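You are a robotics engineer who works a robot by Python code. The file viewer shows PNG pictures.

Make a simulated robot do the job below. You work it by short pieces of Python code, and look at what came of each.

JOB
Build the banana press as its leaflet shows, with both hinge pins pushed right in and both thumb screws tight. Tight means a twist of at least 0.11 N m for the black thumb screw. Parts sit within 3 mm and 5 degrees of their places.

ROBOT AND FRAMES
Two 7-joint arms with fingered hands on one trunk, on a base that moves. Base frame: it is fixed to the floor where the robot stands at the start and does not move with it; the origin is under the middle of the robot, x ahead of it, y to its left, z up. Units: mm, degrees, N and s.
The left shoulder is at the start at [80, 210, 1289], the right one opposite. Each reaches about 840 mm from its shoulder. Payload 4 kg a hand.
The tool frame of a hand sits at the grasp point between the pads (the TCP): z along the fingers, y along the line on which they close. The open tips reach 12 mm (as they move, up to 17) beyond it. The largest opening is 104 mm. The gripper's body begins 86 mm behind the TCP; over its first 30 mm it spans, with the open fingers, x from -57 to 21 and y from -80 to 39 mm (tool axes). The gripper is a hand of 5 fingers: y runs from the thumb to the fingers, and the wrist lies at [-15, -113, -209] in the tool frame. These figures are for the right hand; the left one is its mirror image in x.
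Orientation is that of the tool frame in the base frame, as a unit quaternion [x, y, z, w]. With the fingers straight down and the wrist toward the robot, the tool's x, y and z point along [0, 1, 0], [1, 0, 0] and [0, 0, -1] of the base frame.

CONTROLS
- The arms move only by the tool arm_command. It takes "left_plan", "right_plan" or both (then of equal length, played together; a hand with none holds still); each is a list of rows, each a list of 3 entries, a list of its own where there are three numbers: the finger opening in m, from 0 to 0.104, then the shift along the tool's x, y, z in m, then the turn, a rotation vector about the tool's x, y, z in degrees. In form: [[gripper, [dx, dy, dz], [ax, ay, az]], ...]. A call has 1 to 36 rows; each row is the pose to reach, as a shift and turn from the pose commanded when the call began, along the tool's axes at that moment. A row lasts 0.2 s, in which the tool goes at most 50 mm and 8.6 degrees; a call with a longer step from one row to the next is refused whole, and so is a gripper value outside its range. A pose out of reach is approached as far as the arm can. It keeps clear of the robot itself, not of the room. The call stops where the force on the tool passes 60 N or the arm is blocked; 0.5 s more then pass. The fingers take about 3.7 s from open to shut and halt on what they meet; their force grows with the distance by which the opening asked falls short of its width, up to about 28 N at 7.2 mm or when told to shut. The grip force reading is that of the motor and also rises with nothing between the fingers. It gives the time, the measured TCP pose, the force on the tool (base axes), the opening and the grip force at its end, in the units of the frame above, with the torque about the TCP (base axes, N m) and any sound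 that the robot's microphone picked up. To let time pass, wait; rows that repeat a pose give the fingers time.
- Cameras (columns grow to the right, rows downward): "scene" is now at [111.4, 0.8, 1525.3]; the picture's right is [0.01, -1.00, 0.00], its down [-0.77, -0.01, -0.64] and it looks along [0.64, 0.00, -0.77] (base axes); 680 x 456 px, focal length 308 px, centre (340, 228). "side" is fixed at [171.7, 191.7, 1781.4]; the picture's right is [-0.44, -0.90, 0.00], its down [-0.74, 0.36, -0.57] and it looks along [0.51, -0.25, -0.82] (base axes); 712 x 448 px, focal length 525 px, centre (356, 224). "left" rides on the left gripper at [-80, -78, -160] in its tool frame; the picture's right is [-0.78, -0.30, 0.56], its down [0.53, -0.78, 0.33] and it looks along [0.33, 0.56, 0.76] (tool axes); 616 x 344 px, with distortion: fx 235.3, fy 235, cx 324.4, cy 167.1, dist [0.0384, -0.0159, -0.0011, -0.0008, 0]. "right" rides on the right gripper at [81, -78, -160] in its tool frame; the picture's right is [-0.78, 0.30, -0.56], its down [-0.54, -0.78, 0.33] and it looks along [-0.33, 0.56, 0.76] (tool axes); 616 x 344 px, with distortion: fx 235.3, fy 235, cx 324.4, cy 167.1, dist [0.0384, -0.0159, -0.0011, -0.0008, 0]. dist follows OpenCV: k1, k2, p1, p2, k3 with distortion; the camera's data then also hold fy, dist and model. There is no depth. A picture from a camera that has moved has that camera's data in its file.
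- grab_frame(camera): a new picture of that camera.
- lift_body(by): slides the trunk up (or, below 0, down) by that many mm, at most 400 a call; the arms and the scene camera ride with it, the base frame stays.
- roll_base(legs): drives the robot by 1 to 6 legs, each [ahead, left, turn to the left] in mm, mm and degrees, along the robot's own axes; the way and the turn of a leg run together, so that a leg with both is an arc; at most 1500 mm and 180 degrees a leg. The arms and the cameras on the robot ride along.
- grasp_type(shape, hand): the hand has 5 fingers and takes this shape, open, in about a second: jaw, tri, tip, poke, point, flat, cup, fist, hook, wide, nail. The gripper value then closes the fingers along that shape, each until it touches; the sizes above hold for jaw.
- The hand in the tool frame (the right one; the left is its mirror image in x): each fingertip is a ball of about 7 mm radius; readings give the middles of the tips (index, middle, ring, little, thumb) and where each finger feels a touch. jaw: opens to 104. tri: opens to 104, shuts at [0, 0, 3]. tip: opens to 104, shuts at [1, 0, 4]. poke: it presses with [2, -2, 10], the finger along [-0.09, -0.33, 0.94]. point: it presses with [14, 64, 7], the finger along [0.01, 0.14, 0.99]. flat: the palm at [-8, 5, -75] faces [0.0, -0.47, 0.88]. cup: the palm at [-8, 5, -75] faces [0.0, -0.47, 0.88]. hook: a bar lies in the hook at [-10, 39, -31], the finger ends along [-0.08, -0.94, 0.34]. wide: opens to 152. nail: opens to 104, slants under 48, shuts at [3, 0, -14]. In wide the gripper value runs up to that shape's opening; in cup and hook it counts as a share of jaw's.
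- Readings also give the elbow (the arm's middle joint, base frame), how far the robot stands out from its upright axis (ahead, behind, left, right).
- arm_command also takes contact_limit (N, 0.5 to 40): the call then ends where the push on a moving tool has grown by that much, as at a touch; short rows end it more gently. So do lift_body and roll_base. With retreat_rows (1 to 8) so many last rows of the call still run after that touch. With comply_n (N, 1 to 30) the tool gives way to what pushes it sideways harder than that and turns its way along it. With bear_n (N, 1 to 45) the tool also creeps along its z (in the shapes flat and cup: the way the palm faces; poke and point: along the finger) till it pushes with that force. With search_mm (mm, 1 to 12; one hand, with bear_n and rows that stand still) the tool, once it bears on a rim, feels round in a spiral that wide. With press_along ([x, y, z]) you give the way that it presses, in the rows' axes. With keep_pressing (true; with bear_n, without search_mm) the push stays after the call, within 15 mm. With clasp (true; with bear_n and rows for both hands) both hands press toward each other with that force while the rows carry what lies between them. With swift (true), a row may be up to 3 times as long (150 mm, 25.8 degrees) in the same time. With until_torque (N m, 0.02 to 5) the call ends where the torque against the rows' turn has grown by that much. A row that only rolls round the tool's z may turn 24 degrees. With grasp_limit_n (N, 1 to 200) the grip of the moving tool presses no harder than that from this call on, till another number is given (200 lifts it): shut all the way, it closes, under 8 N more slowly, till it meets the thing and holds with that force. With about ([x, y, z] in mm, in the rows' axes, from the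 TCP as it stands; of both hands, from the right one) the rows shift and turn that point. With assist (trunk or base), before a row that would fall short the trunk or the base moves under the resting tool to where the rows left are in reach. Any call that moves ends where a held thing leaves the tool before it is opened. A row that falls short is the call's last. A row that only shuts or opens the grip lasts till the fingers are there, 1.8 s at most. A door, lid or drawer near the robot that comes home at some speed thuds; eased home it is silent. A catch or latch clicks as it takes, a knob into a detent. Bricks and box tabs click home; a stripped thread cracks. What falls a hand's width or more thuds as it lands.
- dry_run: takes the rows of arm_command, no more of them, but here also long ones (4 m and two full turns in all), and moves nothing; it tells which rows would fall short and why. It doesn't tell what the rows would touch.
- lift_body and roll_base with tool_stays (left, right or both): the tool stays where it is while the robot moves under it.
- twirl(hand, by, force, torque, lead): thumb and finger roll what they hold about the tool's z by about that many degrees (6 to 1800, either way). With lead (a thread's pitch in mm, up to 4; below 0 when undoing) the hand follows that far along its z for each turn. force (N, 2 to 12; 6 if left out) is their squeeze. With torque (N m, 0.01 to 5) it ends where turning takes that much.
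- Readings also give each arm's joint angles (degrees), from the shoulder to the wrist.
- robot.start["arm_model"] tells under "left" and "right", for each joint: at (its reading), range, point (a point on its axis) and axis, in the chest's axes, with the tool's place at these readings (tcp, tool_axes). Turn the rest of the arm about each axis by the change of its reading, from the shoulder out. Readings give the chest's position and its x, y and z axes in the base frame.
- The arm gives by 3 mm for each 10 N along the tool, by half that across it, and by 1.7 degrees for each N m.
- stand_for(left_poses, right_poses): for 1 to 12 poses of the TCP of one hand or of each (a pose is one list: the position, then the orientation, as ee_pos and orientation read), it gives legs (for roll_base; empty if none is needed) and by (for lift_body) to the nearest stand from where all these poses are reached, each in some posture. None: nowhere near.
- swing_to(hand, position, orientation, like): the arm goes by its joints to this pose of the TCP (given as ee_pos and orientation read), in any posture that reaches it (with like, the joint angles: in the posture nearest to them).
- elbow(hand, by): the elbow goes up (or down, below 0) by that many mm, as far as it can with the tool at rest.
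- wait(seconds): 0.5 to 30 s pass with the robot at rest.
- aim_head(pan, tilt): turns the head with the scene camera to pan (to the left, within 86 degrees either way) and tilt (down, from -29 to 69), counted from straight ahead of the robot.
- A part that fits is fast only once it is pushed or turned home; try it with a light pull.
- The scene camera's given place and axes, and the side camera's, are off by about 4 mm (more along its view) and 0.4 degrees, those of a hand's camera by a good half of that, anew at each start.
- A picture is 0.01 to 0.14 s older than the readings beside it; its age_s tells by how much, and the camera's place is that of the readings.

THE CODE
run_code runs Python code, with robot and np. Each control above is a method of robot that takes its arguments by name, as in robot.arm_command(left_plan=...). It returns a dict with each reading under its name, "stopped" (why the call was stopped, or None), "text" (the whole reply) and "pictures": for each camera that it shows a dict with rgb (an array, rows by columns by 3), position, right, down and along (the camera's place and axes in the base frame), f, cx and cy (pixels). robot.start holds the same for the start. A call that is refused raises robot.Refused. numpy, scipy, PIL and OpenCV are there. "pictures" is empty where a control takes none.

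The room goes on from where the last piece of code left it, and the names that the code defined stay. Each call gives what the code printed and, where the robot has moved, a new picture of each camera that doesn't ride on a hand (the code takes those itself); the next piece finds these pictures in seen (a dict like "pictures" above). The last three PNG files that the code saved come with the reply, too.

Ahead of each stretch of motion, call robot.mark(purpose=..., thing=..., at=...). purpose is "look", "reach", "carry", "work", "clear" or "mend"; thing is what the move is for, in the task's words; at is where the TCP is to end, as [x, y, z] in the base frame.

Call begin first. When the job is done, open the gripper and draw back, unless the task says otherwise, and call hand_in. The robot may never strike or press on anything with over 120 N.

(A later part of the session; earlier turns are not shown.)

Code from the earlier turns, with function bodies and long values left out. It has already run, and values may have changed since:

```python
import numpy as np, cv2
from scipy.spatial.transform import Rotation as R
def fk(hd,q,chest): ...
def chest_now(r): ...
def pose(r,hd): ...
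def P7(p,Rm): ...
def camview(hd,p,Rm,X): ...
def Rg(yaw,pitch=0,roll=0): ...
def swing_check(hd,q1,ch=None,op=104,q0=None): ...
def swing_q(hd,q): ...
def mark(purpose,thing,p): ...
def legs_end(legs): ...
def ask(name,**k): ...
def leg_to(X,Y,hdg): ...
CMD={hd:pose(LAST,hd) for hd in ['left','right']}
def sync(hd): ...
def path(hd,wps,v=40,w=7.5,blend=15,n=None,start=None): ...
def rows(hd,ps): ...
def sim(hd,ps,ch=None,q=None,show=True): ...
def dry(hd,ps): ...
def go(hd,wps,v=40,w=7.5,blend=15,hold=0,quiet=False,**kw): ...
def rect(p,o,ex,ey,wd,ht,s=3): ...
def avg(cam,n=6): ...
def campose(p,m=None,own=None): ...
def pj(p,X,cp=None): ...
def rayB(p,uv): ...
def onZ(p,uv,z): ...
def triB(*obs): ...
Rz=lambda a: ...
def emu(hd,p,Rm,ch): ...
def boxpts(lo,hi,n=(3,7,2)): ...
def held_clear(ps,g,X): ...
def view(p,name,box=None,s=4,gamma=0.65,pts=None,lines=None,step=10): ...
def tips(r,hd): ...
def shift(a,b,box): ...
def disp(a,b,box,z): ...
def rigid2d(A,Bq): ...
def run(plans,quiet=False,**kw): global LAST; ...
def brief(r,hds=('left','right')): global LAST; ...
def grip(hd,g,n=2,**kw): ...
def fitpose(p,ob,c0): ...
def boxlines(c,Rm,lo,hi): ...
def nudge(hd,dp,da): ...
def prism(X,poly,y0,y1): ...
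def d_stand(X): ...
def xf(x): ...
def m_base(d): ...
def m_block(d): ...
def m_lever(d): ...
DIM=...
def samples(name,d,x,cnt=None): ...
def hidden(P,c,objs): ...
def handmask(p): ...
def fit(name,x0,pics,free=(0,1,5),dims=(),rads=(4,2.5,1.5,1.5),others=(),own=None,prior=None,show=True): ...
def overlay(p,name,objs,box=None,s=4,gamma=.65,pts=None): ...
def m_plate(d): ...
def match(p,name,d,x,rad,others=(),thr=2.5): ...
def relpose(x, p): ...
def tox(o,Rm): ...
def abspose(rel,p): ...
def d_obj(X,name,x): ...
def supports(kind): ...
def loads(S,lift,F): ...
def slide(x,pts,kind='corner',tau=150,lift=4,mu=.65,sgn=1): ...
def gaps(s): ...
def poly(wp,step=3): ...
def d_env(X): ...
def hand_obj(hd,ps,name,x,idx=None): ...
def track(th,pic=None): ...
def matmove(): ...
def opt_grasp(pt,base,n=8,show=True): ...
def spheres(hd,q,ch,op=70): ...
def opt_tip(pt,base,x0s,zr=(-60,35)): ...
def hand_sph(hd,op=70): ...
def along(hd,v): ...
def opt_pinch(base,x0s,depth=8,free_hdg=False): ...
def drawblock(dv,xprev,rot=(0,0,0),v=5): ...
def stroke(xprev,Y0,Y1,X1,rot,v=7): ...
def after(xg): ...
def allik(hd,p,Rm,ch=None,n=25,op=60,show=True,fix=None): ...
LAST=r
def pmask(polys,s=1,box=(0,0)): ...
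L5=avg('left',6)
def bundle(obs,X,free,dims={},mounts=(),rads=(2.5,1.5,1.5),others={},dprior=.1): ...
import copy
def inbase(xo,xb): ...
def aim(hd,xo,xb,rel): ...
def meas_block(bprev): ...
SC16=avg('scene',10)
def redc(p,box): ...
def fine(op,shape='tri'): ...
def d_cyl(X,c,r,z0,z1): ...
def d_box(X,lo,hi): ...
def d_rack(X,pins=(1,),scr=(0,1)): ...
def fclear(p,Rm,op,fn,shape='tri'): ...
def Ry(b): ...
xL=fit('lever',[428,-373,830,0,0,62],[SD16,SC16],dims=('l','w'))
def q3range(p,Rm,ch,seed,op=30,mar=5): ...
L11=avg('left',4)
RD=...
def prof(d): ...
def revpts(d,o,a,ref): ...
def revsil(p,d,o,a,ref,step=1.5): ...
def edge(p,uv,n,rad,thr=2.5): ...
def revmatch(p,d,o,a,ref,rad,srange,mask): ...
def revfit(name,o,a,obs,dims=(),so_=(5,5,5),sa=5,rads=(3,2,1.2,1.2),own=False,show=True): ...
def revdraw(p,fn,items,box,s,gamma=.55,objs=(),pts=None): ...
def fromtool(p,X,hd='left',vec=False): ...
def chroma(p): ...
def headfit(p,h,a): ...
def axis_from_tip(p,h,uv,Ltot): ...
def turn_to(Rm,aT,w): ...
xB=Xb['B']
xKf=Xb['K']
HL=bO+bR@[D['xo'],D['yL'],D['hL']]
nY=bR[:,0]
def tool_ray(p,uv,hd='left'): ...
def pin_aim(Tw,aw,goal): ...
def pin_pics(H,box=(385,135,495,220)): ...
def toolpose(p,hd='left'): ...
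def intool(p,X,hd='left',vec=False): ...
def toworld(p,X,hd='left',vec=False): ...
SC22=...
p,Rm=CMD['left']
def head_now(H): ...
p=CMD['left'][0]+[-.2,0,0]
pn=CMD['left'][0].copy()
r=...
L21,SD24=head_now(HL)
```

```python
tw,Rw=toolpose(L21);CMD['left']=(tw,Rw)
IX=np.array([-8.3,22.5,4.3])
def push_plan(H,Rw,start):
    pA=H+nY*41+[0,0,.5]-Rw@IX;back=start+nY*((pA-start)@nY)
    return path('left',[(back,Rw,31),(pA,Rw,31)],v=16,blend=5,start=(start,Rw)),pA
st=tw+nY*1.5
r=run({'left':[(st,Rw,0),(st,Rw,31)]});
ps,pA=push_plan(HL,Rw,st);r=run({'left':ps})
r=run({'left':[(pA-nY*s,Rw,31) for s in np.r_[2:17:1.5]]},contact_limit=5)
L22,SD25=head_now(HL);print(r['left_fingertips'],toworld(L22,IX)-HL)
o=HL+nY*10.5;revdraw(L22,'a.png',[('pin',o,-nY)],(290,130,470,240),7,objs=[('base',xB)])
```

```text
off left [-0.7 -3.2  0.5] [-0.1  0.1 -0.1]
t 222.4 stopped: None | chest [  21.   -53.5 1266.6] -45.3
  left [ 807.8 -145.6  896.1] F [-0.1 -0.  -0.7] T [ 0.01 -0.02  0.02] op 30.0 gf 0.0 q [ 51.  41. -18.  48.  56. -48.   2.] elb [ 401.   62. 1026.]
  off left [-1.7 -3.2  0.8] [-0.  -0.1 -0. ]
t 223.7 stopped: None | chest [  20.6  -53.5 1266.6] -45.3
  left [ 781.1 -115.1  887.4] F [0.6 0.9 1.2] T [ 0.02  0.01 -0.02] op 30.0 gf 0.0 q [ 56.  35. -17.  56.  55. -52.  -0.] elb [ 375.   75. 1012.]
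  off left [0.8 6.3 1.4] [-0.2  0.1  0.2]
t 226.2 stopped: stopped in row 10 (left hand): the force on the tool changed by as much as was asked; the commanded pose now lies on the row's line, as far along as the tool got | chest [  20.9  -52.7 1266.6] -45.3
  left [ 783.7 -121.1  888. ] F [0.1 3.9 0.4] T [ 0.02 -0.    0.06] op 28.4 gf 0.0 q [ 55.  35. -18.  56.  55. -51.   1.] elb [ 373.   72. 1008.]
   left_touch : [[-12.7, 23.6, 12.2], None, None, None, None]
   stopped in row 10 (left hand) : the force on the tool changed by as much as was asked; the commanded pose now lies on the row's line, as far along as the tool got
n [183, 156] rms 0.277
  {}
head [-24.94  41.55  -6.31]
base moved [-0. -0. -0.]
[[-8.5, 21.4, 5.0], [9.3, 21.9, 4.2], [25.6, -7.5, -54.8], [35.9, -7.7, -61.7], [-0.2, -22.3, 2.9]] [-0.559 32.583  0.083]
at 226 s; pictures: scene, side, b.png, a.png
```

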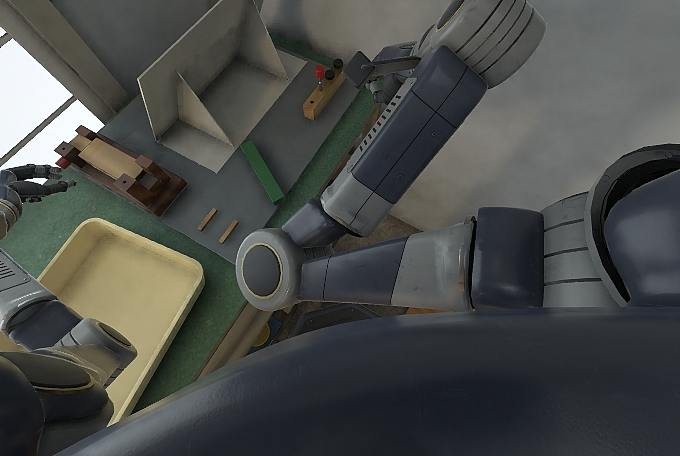

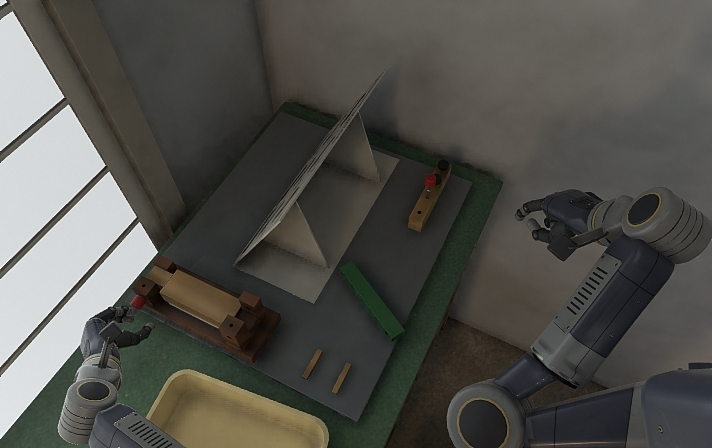

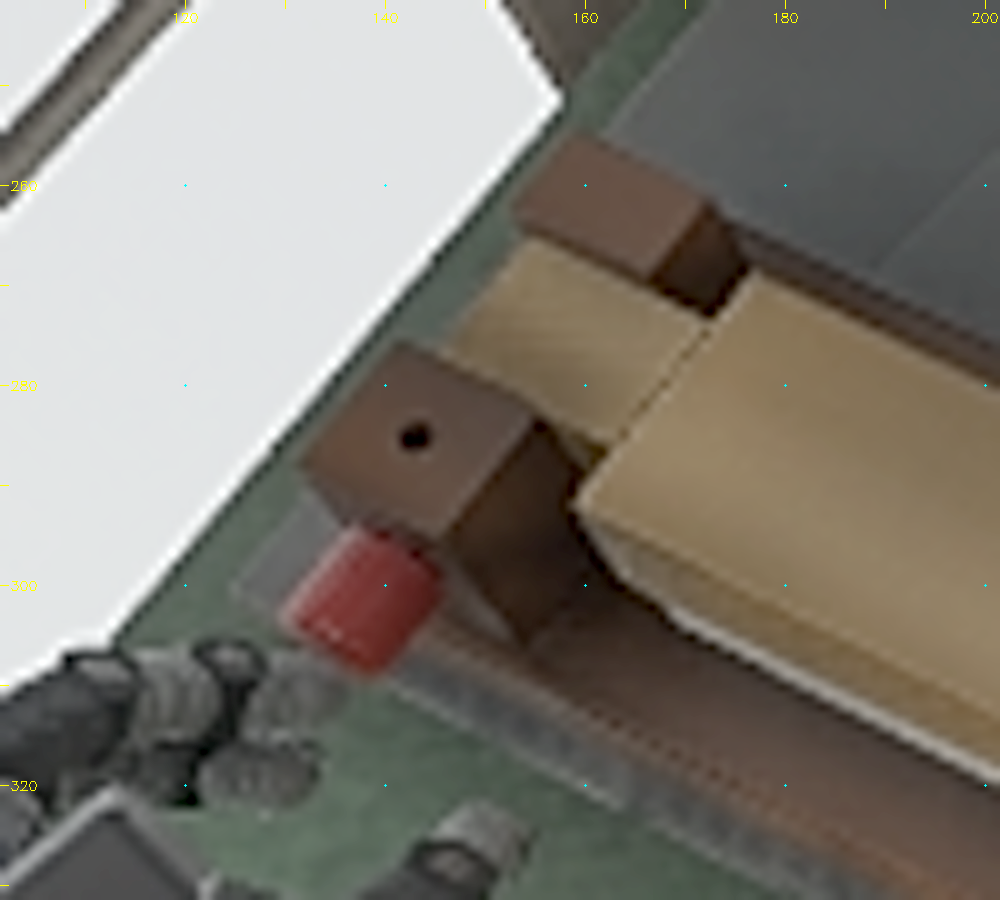

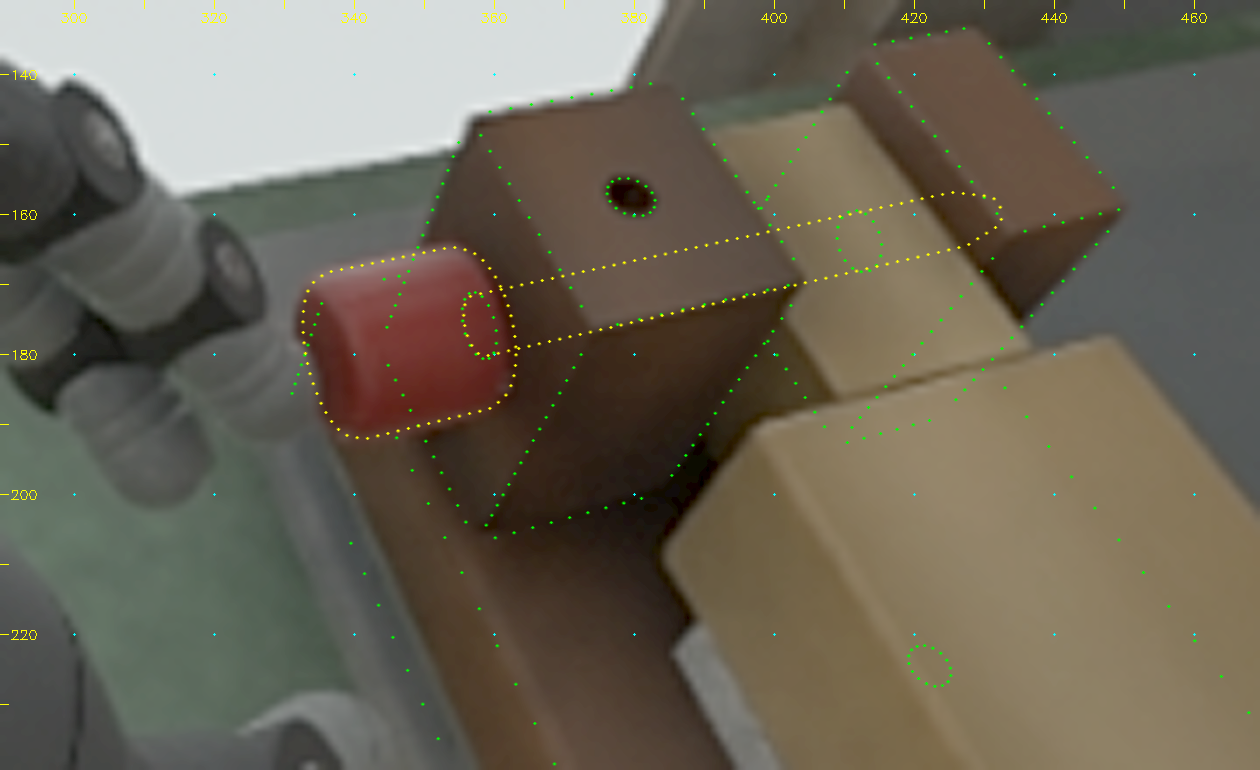

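```python
bundle([(SD25,'base','B'),(SD25,'block','K')],{'K':xKf,'B':xB},{},rads=(2,1.2))
o,a=revfit('pin',HL+nY*10.5,-nY,[(L22,(0,0),[]),(SD25,(0,0),[])],so_=(.3,3,.3),sa=.3);print('head centre from face',(o-HL).round(2))
L11['mask']=[]
Xl=bundle([(p,'lever','L') for p in (SD25,SC22,L11,SC16)]+[(p,'base','B') for p in (SD25,SC22,L11)],{'L':xL,'B':xB},{'L':(0,1,5)},{'lever':['l','w','h']},dprior=.3);xL=Xl['L']
overlay(L11,'a.png',[('lever',xL)],(420,180,590,300),7)
pL=np.array([xL[0],xL[1],845.5]);RL=Rg(xL[5]-180)
p0,R0_=CMD['left']
ps=path('left',[(p0+[-3,14,6],R0_),(np.array([735,-85,960.]),Rg(-18,0,-32),40),(np.array([560,-110,1010.]),Rg(-65,0,-10),52),(np.array([460,-250,970.]),Rg(-105,0,0),52),(pL+[0,0,55],RL,52)],v=42,w=8,blend=25);Q,cm,_=sim('left',ps)
for q,c,pp in zip(Q[::2],cm[::2],ps[::2]): print(pp[0].round(),q.round(),c.round(),fclear(*pp,lambda X:d_obj(X,'base',xB)).round(),fk('left',q,chest_now(LAST))[2][3].round())
x=dry('left',ps)
```

```text
n [629, 189] rms 0.305
  {}
pin [ 805.12 -151.14  889.17] [ 0.002 -1.     0.001] +- [0.18 0.18 0.25 0.29 0.3 ] n 94 rms 0.6 {}
head centre from face [ 0.2  11.76  0.17]
n [184, 168, 165, 127, 733, 751, 550] rms 0.349
  L [ 429.05 -371.52  830.      0.      0.     60.21] +- [0.36 0.3  0.13]
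  {'le.l': (91.17, 0.3), 'le.w': (15.16, 0.12), 'le.h': (18.38, 0.72)}
sim rows 19 err 0.1 clear(stand,wall,rwall,bench) [ 34.  79. 374.  49.] q end [ 26.  41. -51.  75.  59. -78. -51.]
[ 777. -109.  898.] [ 57.  35. -18.  58.  54. -54.   1.] [206.  79. 683.  49.] 37.0 [ 375.   77. 1009.]
[742. -89. 949.] [ 62.  38. -22.  70.  49. -71.  -1.] [224. 108. 697. 100.] 66.0 [ 383.   94. 1017.]
[692. -91. 972.] [ 65.  37. -25.  80.  51. -82.  -8.] [204. 153. 688. 124.] 94.0 [ 376.  102. 1014.]
[638. -99. 988.] [ 66.  35. -28.  90.  52. -91. -16.] [182. 200. 668. 119.] 65.0 [ 366.  105. 1009.]
[ 584. -107. 1003.] [  67.   34.  -32.   99.   54. -100.  -22.] [155. 253. 648. 117.] 64.0 [ 361.  107. 1007.]
[ 539. -140. 1001.] [  64.   32.  -37.  105.   55. -102.  -28.] [123. 302. 608. 113.] 62.0 [ 357.   99. 1003.]
[ 500. -194.  986.] [ 58.  31. -43. 105.  55. -99. -34.] [ 90. 344. 553. 111.] 85.0 [ 359.   83. 1001.]
[ 463. -249.  969.] [ 49.  32. -48. 102.  55. -95. -40.] [ 73. 365. 495. 116.] 106.0 [ 372.   64. 1006.]
[ 443. -318.  931.] [ 37.  36. -51.  89.  56. -85. -45.] [ 64. 370. 426.  88.] 123.0 [ 391.   31. 1016.]
[ 429. -372.  900.] [ 26.  41. -51.  75.  59. -78. -51.] [ 34. 363. 374.  58.] 139.0 [ 404.   -6. 1030.]
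dry: every row is in reach
left fingertips at the last pose, as now bent (base frame): [[558.0, -60.0, 894.0], [576.0, -58.0, 894.0], [588.0, -27.0, 953.0], [599.0, -25.0, 960.0], [561.0, -14.0, 895.0]]
at 226 s; pictures: scene, side, a.png
```

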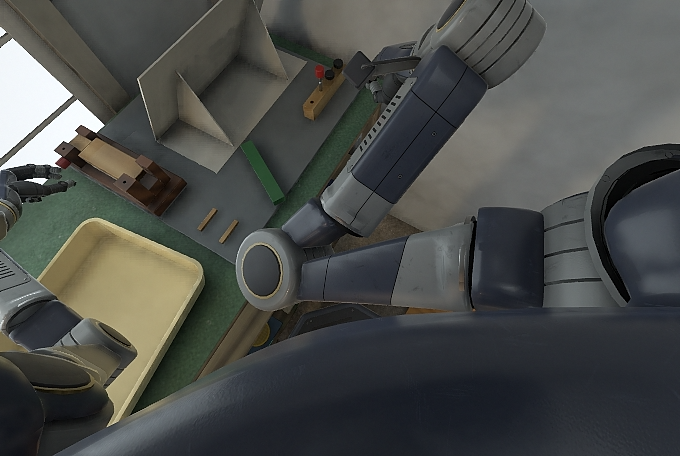

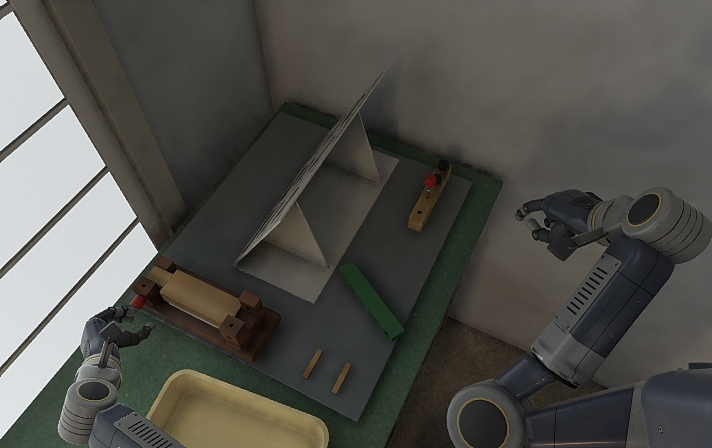

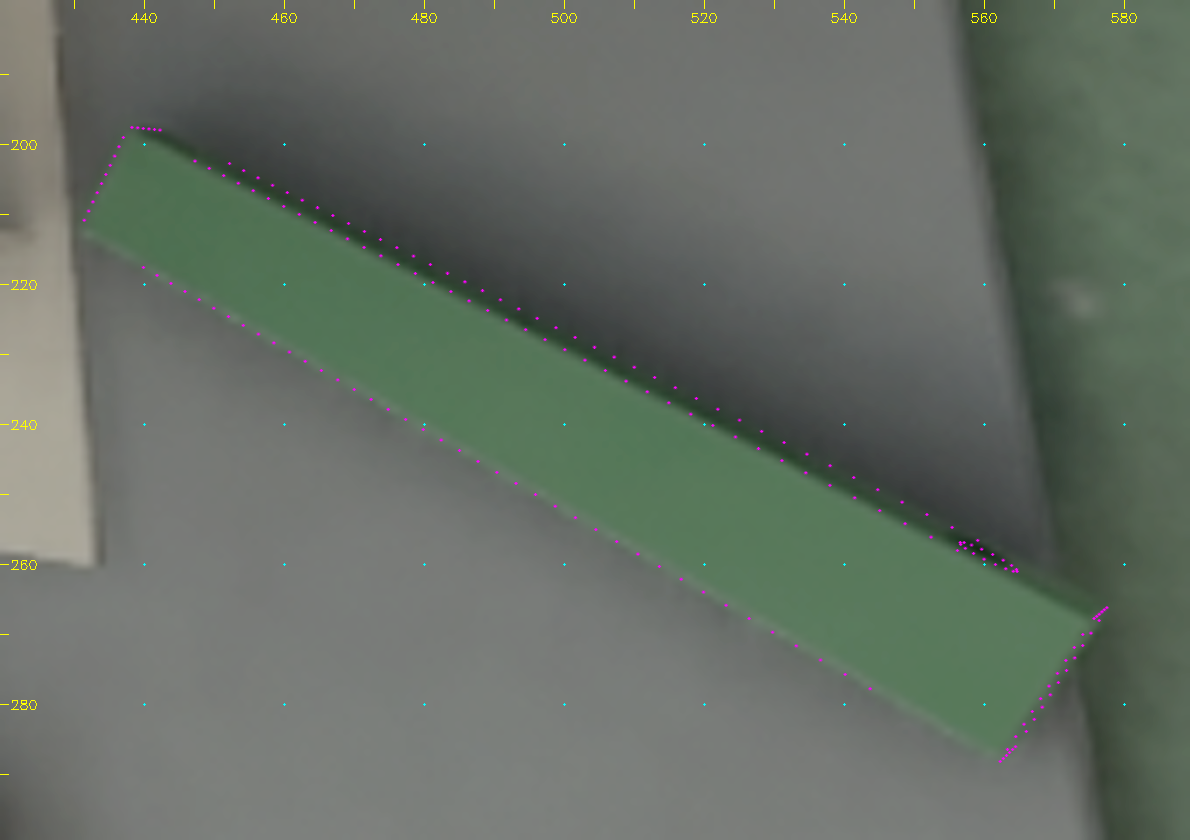

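```python
SC25=avg('scene',12);bundle([(SC25,'base','B'),(SC25,'block','K')],{'K':xKf,'B':xB},{},rads=(2,1.2))
RD0=copy.deepcopy(RD)
for pics in ([L22],[SD25],[SC25]):
    oo,a=revfit('pin',HL+nY*11,-nY,[(p,(0,0),[]) for p in pics],so_=(.3,3,.3),sa=.3,dims=('H','R'),rads=(2,1.5,1.2));print((oo-HL).round(2));RD=copy.deepcopy(RD0)
revdraw(L22,'a.png',[('pin',o,-nY)],(320,150,385,205),18,objs=[('base',xB)])
revdraw(SC25,'b.png',[('pin',HL+nY*10.5,-nY)],(45,140,85,175),26,objs=[('base',xB)],gamma=.7);view(SC25,'c.png',(45,140,85,175),26,gamma=.7)
```

```text
n [672, 171] rms 0.322
  {}
pin [ 804.77 -151.36  888.94] [ 0.003 -1.     0.001] +- [0.17 0.19 0.26 0.29 0.3 ] n 63 rms 0.5 {'H': (9.84, 0.15), 'R': (11.28, 0.1)}
[-0.14 11.54 -0.07]
pin [ 804.99 -150.95  889.07] [ 0.003 -1.     0.   ] +- [0.23 0.28 0.27 0.3  0.3 ] n 30 rms 0.36 {'H': (9.77, 0.29), 'R': (11.04, 0.26)}
[ 0.07 11.95  0.07]
pin [ 804.68 -151.34  888.76] [ 0.003 -1.     0.   ] +- [0.27 0.32 0.25 0.3  0.3 ] n 27 rms 0.39 {'H': (9.58, 0.32), 'R': (10.21, 0.3)}
[-0.23 11.57 -0.24]
at 226 s; pictures: a.png, b.png, c.png
```

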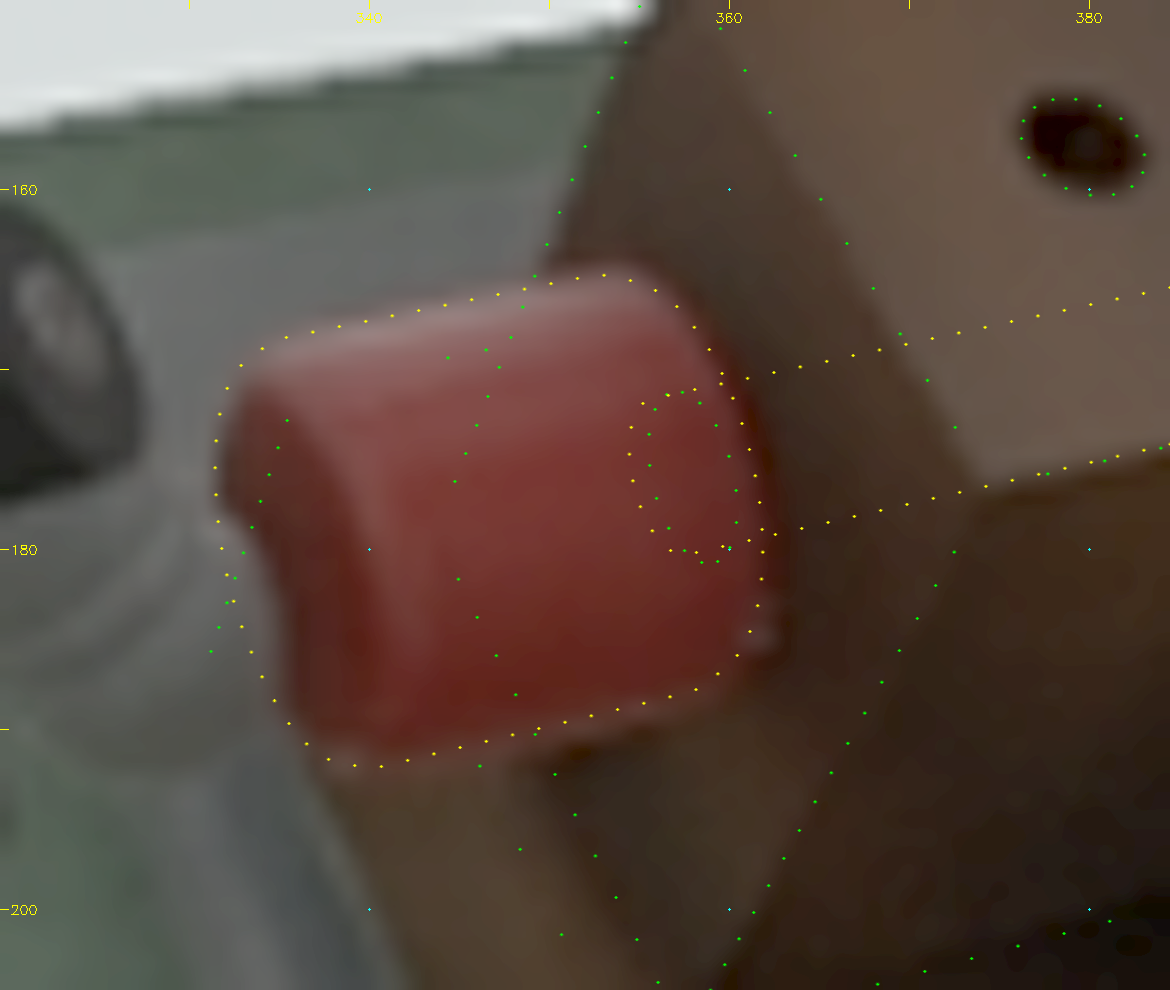

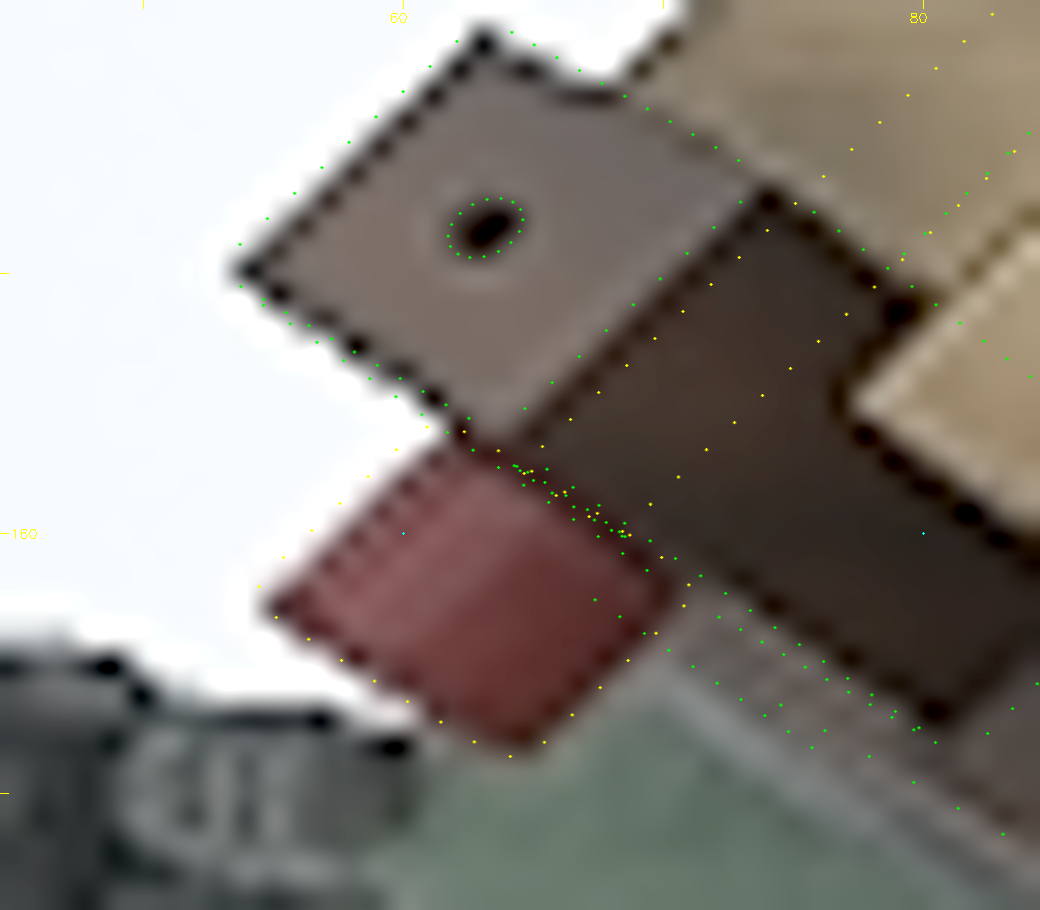

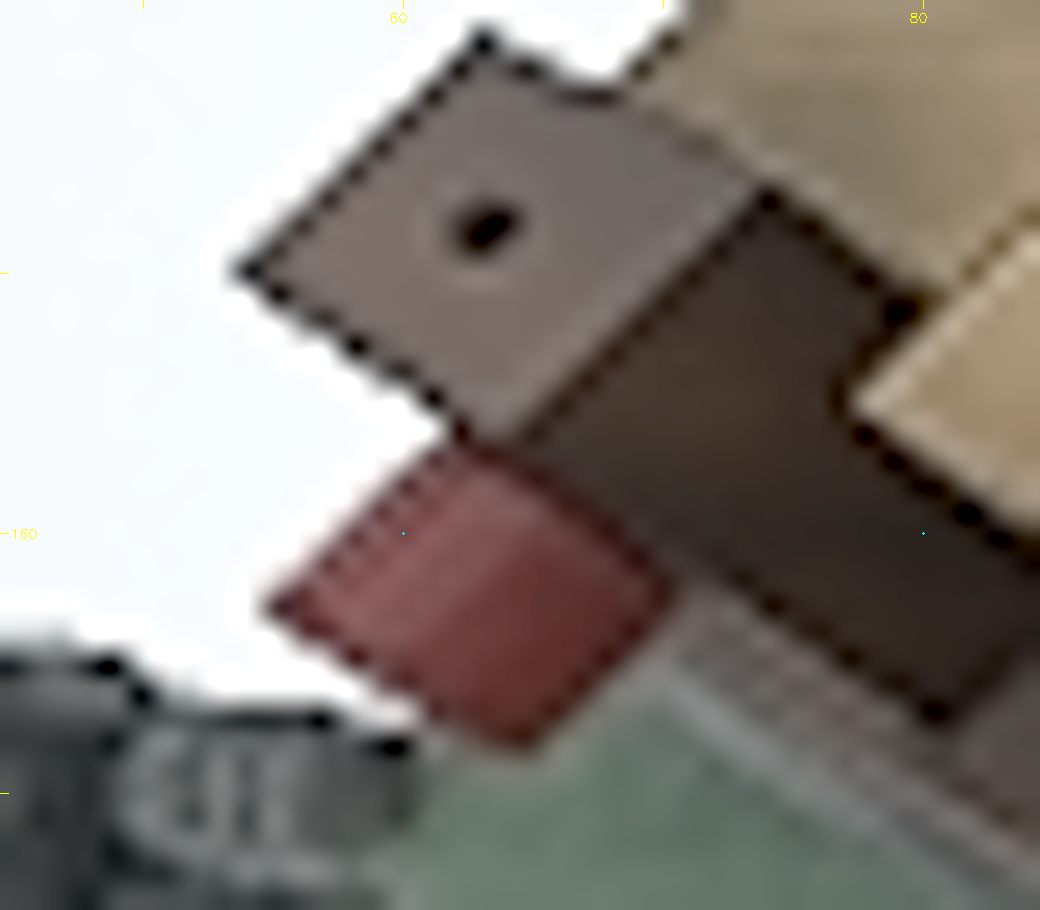

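```python
RD['pin'].update(H=10.6,R=10.9);DIM['lever']['h']=20.
RL=Rg(xL[5]-180,0,5);pL=np.array([xL[0],xL[1],846.])
ps=path('left',[(p0+[-3,14,6],R0_),(np.array([735,-85,960.]),Rg(-18,0,-32),40),(np.array([560,-110,1010.]),Rg(-65,0,-10),52),(np.array([460,-250,970.]),Rg(-105,0,3),52),(pL+[0,0,50],RL,52)],v=42,w=8,blend=25);Q,cm,_=sim('left',ps)
mark('reach','green lever',pL)
r=run({'left':ps+[ps[-1]]})
L23=avg('left',6);L23['mask']=L5['mask'];x23=fit('lever',xL,[L23]);overlay(L23,'a.png',[('lever',x23)],(230,110,520,330),4.5,gamma=.55);print(toolpose(L23)[0]-CMD['left'][0])
```

```text
sim rows 20 err 0.1 clear(stand,wall,rwall,bench) [ 51.  79. 376.  48.] q end [ 28.  38. -53.  80.  55. -75. -51.]
  off left [-3.  -0.5 -1.7] [ 0.2 -0.3 -0.1]
t 231.4 stopped: None | chest [  19.7  -54.9 1266.5] -45.3
  left [ 426.  -372.   894.3] F [1.  1.1 0.1] T [ 0.01  0.02 -0.03] op 50.4 gf 0.2 q [ 28.  37. -52.  81.  54. -76. -52.] elb [ 389.    7. 1019.]
lever [ 429.91 -370.13  830.      0.      0.     60.66] +- [0.2  0.24 0.29] n [115] rms 0.36 {}
[-3.076 -0.22  -2.847]
at 231 s; pictures: scene, side, a.png
```

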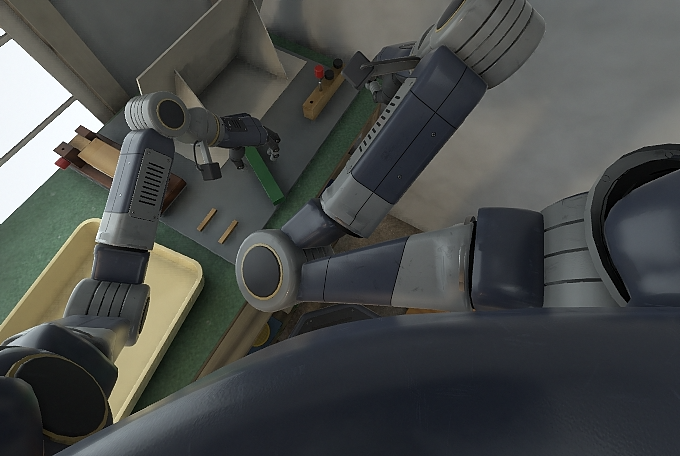

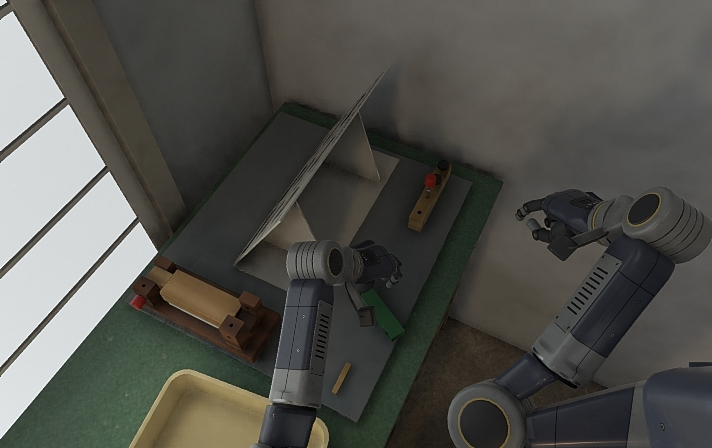

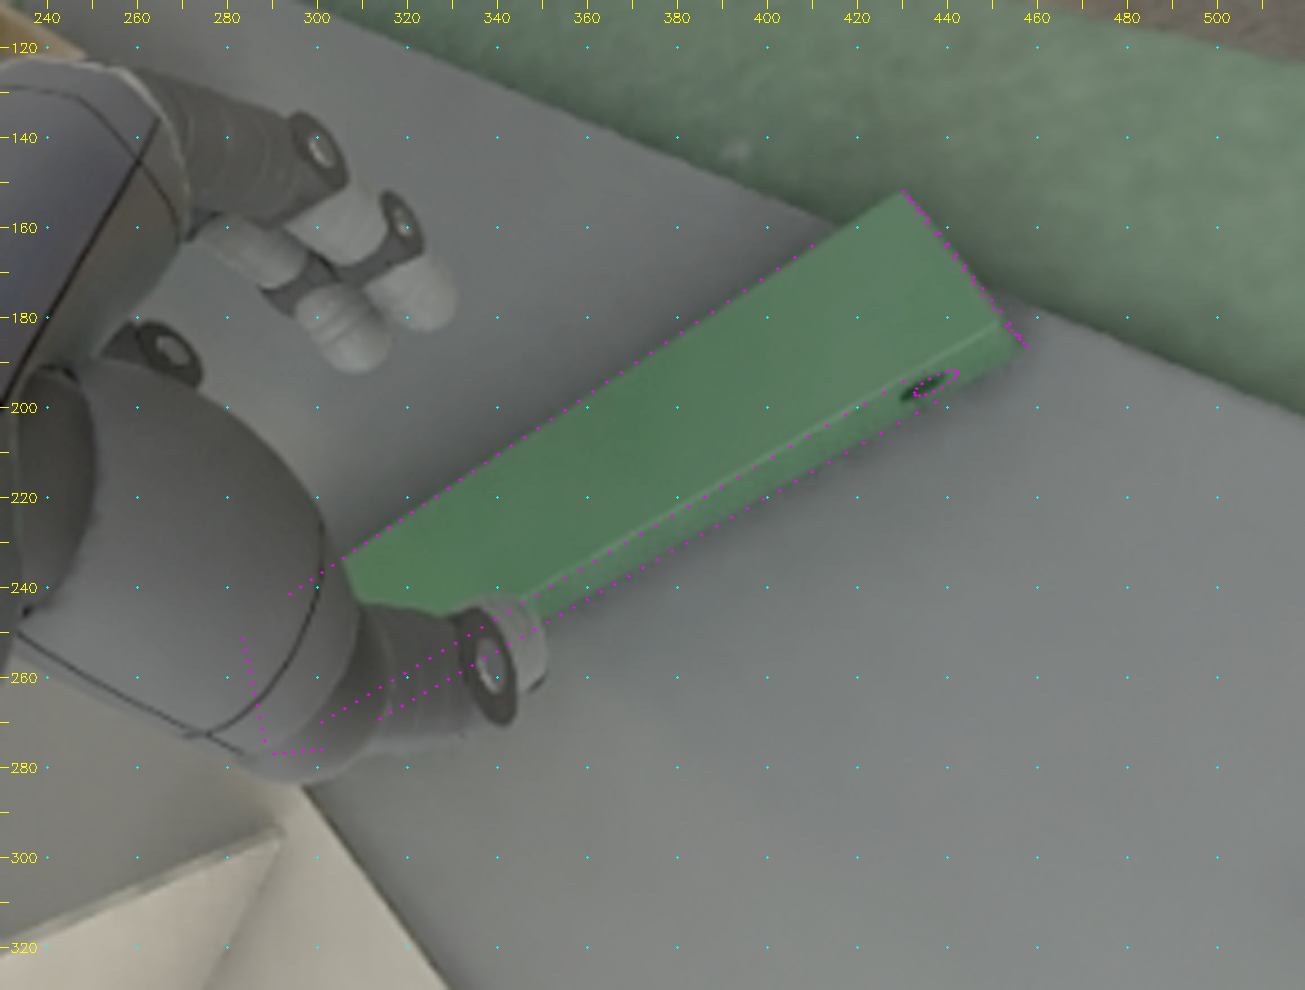

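```python
def resync(L,hd='left'):
    t1,R1_=toolpose(L,hd);t2,R2_=pose(L['rd'],hd);CMD[hd]=((t1+t2)/2,R.from_matrix([R1_,R2_]).mean().as_matrix())
resync(L23);DIM['lever']['hy']=74.;DIM['lever']['r']=4.4
pL=np.array([429.3,-370.7,846.]);RL=Rg(60.4-180,0,5)
r=go('left',[(pL,RL,46)],v=17)
r=grip('left',16,3,grasp_limit_n=200);print(r['left_fingertips'])
LM=[[[235,185],[285,195],[306,230],[335,224],[348,235],[346,262],[300,282],[235,255]],[[280,150],[325,160],[338,185],[330,196],[310,206],[290,200]]]
L24=avg('left',6);L24['mask']=LM;x24=fit('lever',x23,[L24]);overlay(L24,'a.png',[('lever',x24)],(230,110,520,330),4.5,gamma=.55);view(L24,'b.png',(390,115,460,185),14,gamma=.55)
```

```text
off left [-0.7  0.2 -0.4] [-0.2  0.3 -0.5]
t 232.7 stopped: None | chest [  19.7  -54.9 1266.9] -45.3
  left [ 428.6 -370.5  845.6] F [ 0.5 -0.   0.4] T [-0.01 -0.    0.  ] op 45.3 gf 0.0 q [ 29.  34. -54.  74.  54. -69. -58.] elb [ 376.    9. 1012.]
  off left [-0.6  0.3 -0.3] [-0.2  0.3 -0.5]
t 234.4 stopped: None | chest [  19.7  -54.9 1266.9] -45.3
  left [ 428.7 -370.4  845.7] F [ 0.5 -0.1  0.2] T [ 0.01 -0.06  0.  ] op 20.9 gf 18.1 q [ 29.  34. -54.  74.  54. -69. -58.] elb [ 376.    9. 1012.]
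   left_mean force : [-0.09 -0.31  0.44]
   left_touch : [[-8.6, 14.4, 4.4], [9.1, 13.9, 4.2], None, None, [-0.1, -16.4, 3.7]]
[[-8.8, 18.0, 4.4], [8.9, 18.1, 4.6], [24.2, -6.0, -63.5], [36.7, -5.9, -69.0], [0.9, -21.2, 3.3]]
lever [ 431.97 -371.56  830.      0.      0.     58.96] +- [0.16 0.19 0.17] n [104] rms 0.39 {}
at 234 s; pictures: scene, side, a.png, b.png
```

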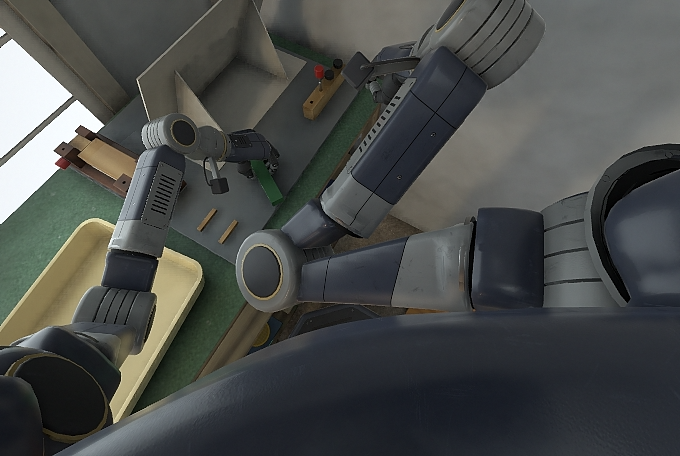

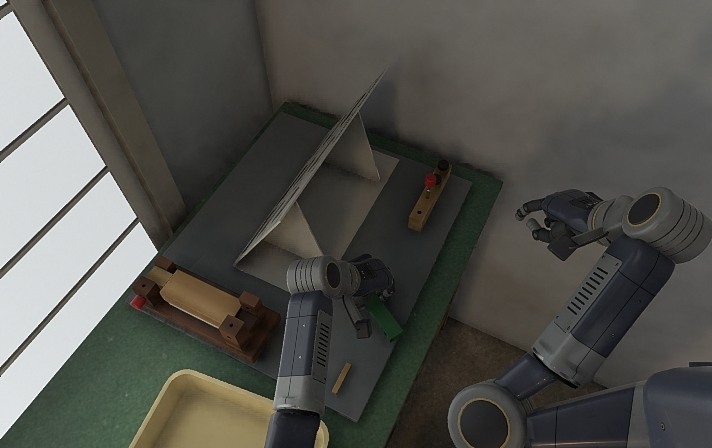

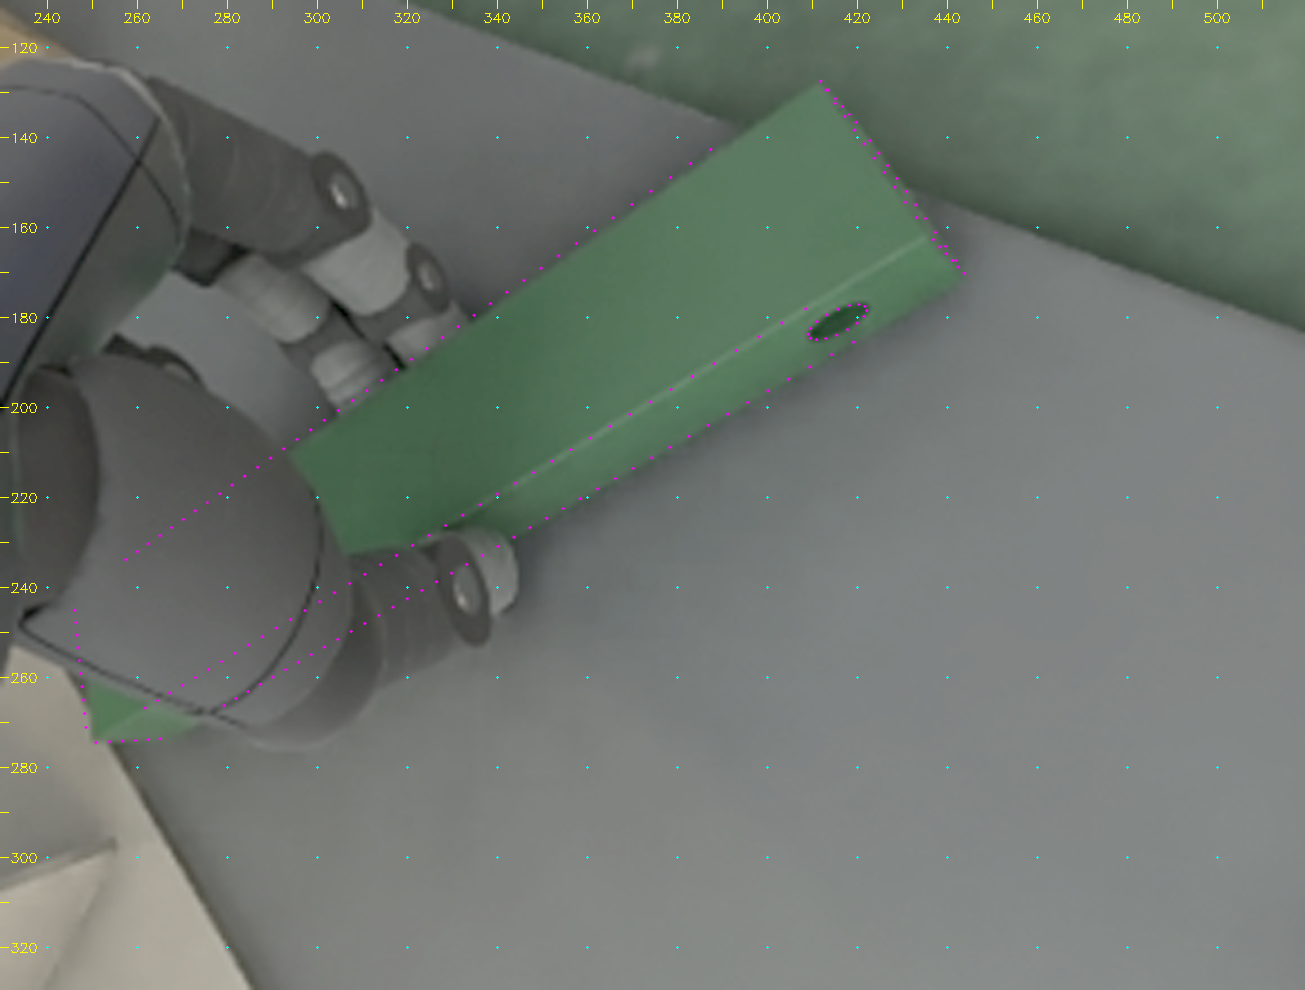

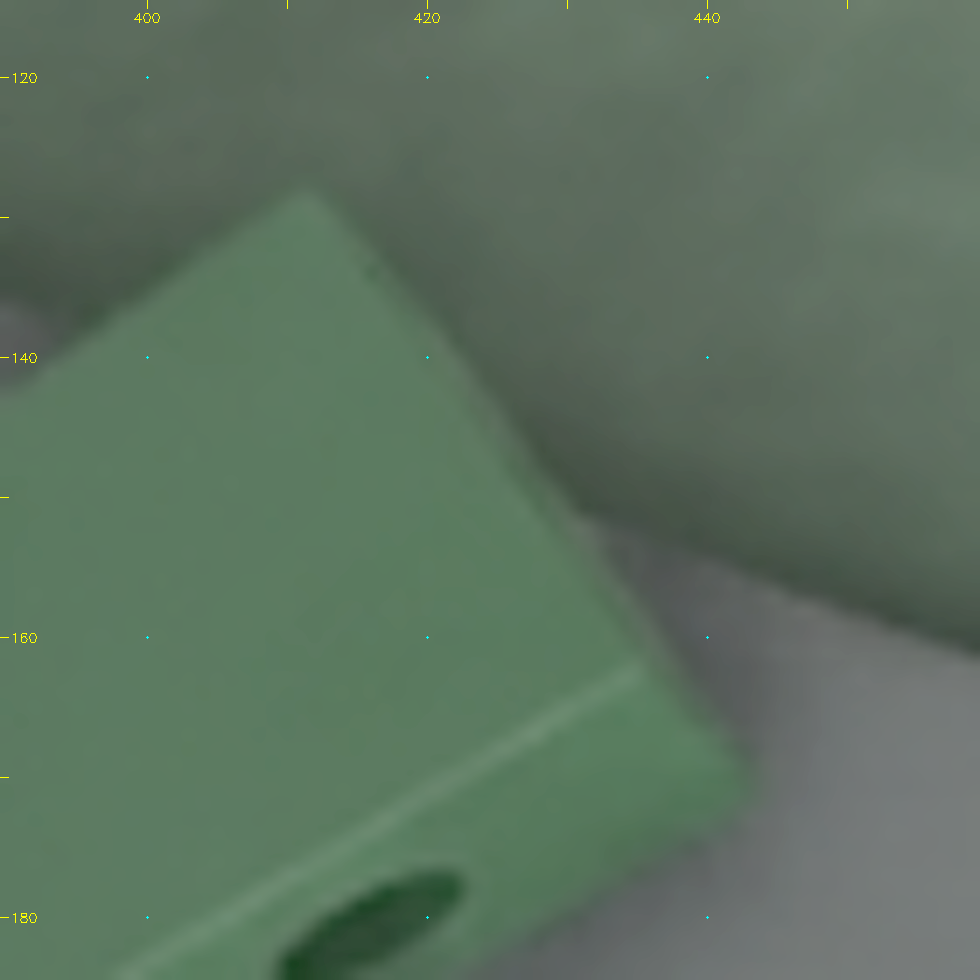

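```python
Xl=bundle([(p,'lever','L') for p in (SD25,SC22,L11,L23)]+[(L24,'lever','L2')]+[(p,'base','B') for p in (SD25,SC22,L11)],{'L':xL,'L2':x24,'B':xB},{'L':(0,1,5),'L2':(0,1,5)},{'lever':['l','w','h','hy','hz','r']},dprior=.5);x24=Xl['L2']
yV=DIM['base']['yT']-DIM['lever']['hy'];print(yV)
t=aim('left',x24,xB,[0,yV,116,0,0,0]);print(t[0])
ps=path('left',[(pL+[0,0,4],RL,14),(pL+[-3,8,45],RL),(np.array([435,-240,975.]),Rg(-108,0,6)),(np.array([550,-165,990.]),Rg(-97,0,6)),(t[0]+[-8,8,22],t[1]),t],v=36,w=7,blend=25);Q,cm,_=sim('left',ps)
g0=CMD['left'];Pb=samples('lever',DIM['lever'],x24)[0];Lb=(Pb-g0[0])@g0[1]
db=[round(d_obj(p+Lb@Rm.T,'base',xB).min()) for p,Rm,_ in ps];hc=held_clear(ps,g0,Pb);print(db,hc[:,0].round(),cm[:,0].round(),Q[:,5].round())
if min(db)>6 and cm[:,0].min()>35 and _<1:
    mark('carry','green lever',t[0]-[0,0,43])
    r=run({'left':ps+[ps[-1]]})
    relV=relpose(x24,L24)
    def meas_lever():
        L=avg('left',6);L['mask']=LM;x=abspose(relV,L)
        x=fit('lever',x,[L],free=range(6),prior=[1,1,.7,.5,.5,1],others=[('base',xB),('block',xKf)],rads=(3,2,1.5));rel=relpose(x,L)
        b=fit('base',xB,[L],others=[('lever',x),('block',xKf)],rads=(3,2,1.5),free=(0,1,2,5),prior=[5,5,1,2]);print(inbase(x,b).round(2))
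        overlay(L,'a.png',[('lever',x),('base',b)],(220,80,540,344),4,gamma=.55);view(L,'b.png',(350,85,490,235),7,gamma=.5);return L,x,b
    L25,x25,b25=meas_lever()
```

```text
n [184, 168, 162, 121, 105, 729, 750, 547] rms 0.347
  L [ 429.03 -371.5   830.      0.      0.     60.17] +- [0.32 0.27 0.13]
  L2 [ 432.02 -371.38  830.      0.      0.     58.9 ] +- [0.73 0.76 0.21]
  {'le.l': (91.2, 0.28), 'le.w': (15.11, 0.1), 'le.h': (18.3, 0.45), 'le.hy': (74.23, 0.41), 'le.hz': (10.39, 0.65), 'le.r': (4.45, 0.23)}
20.61452499749217
[ 676.296 -209.534  962.   ]
sim rows 15 err 0.0 clear(stand,wall,rwall,bench) [ 57. 185. 387.  20.] q end [ 49.  50. -37.  68.  57. -83. -54.]
[149, 138, 118, 100, 80, 63, 46, 34, 36, 39, 38, 36, 34, 25, 11] [ 24.  33.  46.  63.  87. 103.  92.  87.  97. 114. 119. 114. 107.  97.  91.] [ 57.  63.  81.  95.  96. 101.  90.  84.  89. 101.  91.  79.  70.  65.  60.] [-72. -77. -81. -86. -91. -95. -98. -99. -99. -99. -96. -93. -89. -85. -83.]
  off left [-0.1 -1.3 -0.1] [-0.   0.1  0.1]
t 237.9 stopped: None | chest [  21.8  -53.  1266.7] -45.3
  left [ 676.2 -210.8  961.9] F [-0.2 -0.3 -1.1] T [ 0.03 -0.01  0.  ] op 20.0 gf 23.0 q [ 48.  49. -37.  68.  56. -83. -54.] elb [ 439.   63. 1058.]
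   left_touch : [[-8.8, 14.2, 4.3], [7.7, 13.9, 4.0], None, None, [-0.3, -15.6, 3.0]]
lever [ 677.84 -208.54  946.87    0.09   -0.44   90.8 ] +- [0.18 0.25 0.47 0.32 0.46 0.17] n [105] rms 0.35 {}
base [ 700.36 -207.34  830.09    0.      0.     90.25] +- [0.08 0.09 0.26 0.05] n [447] rms 0.33 {}
[ -1.11  22.53 116.77   0.09  -0.44   0.56]
at 238 s; pictures: scene, side, a.png, b.png
```

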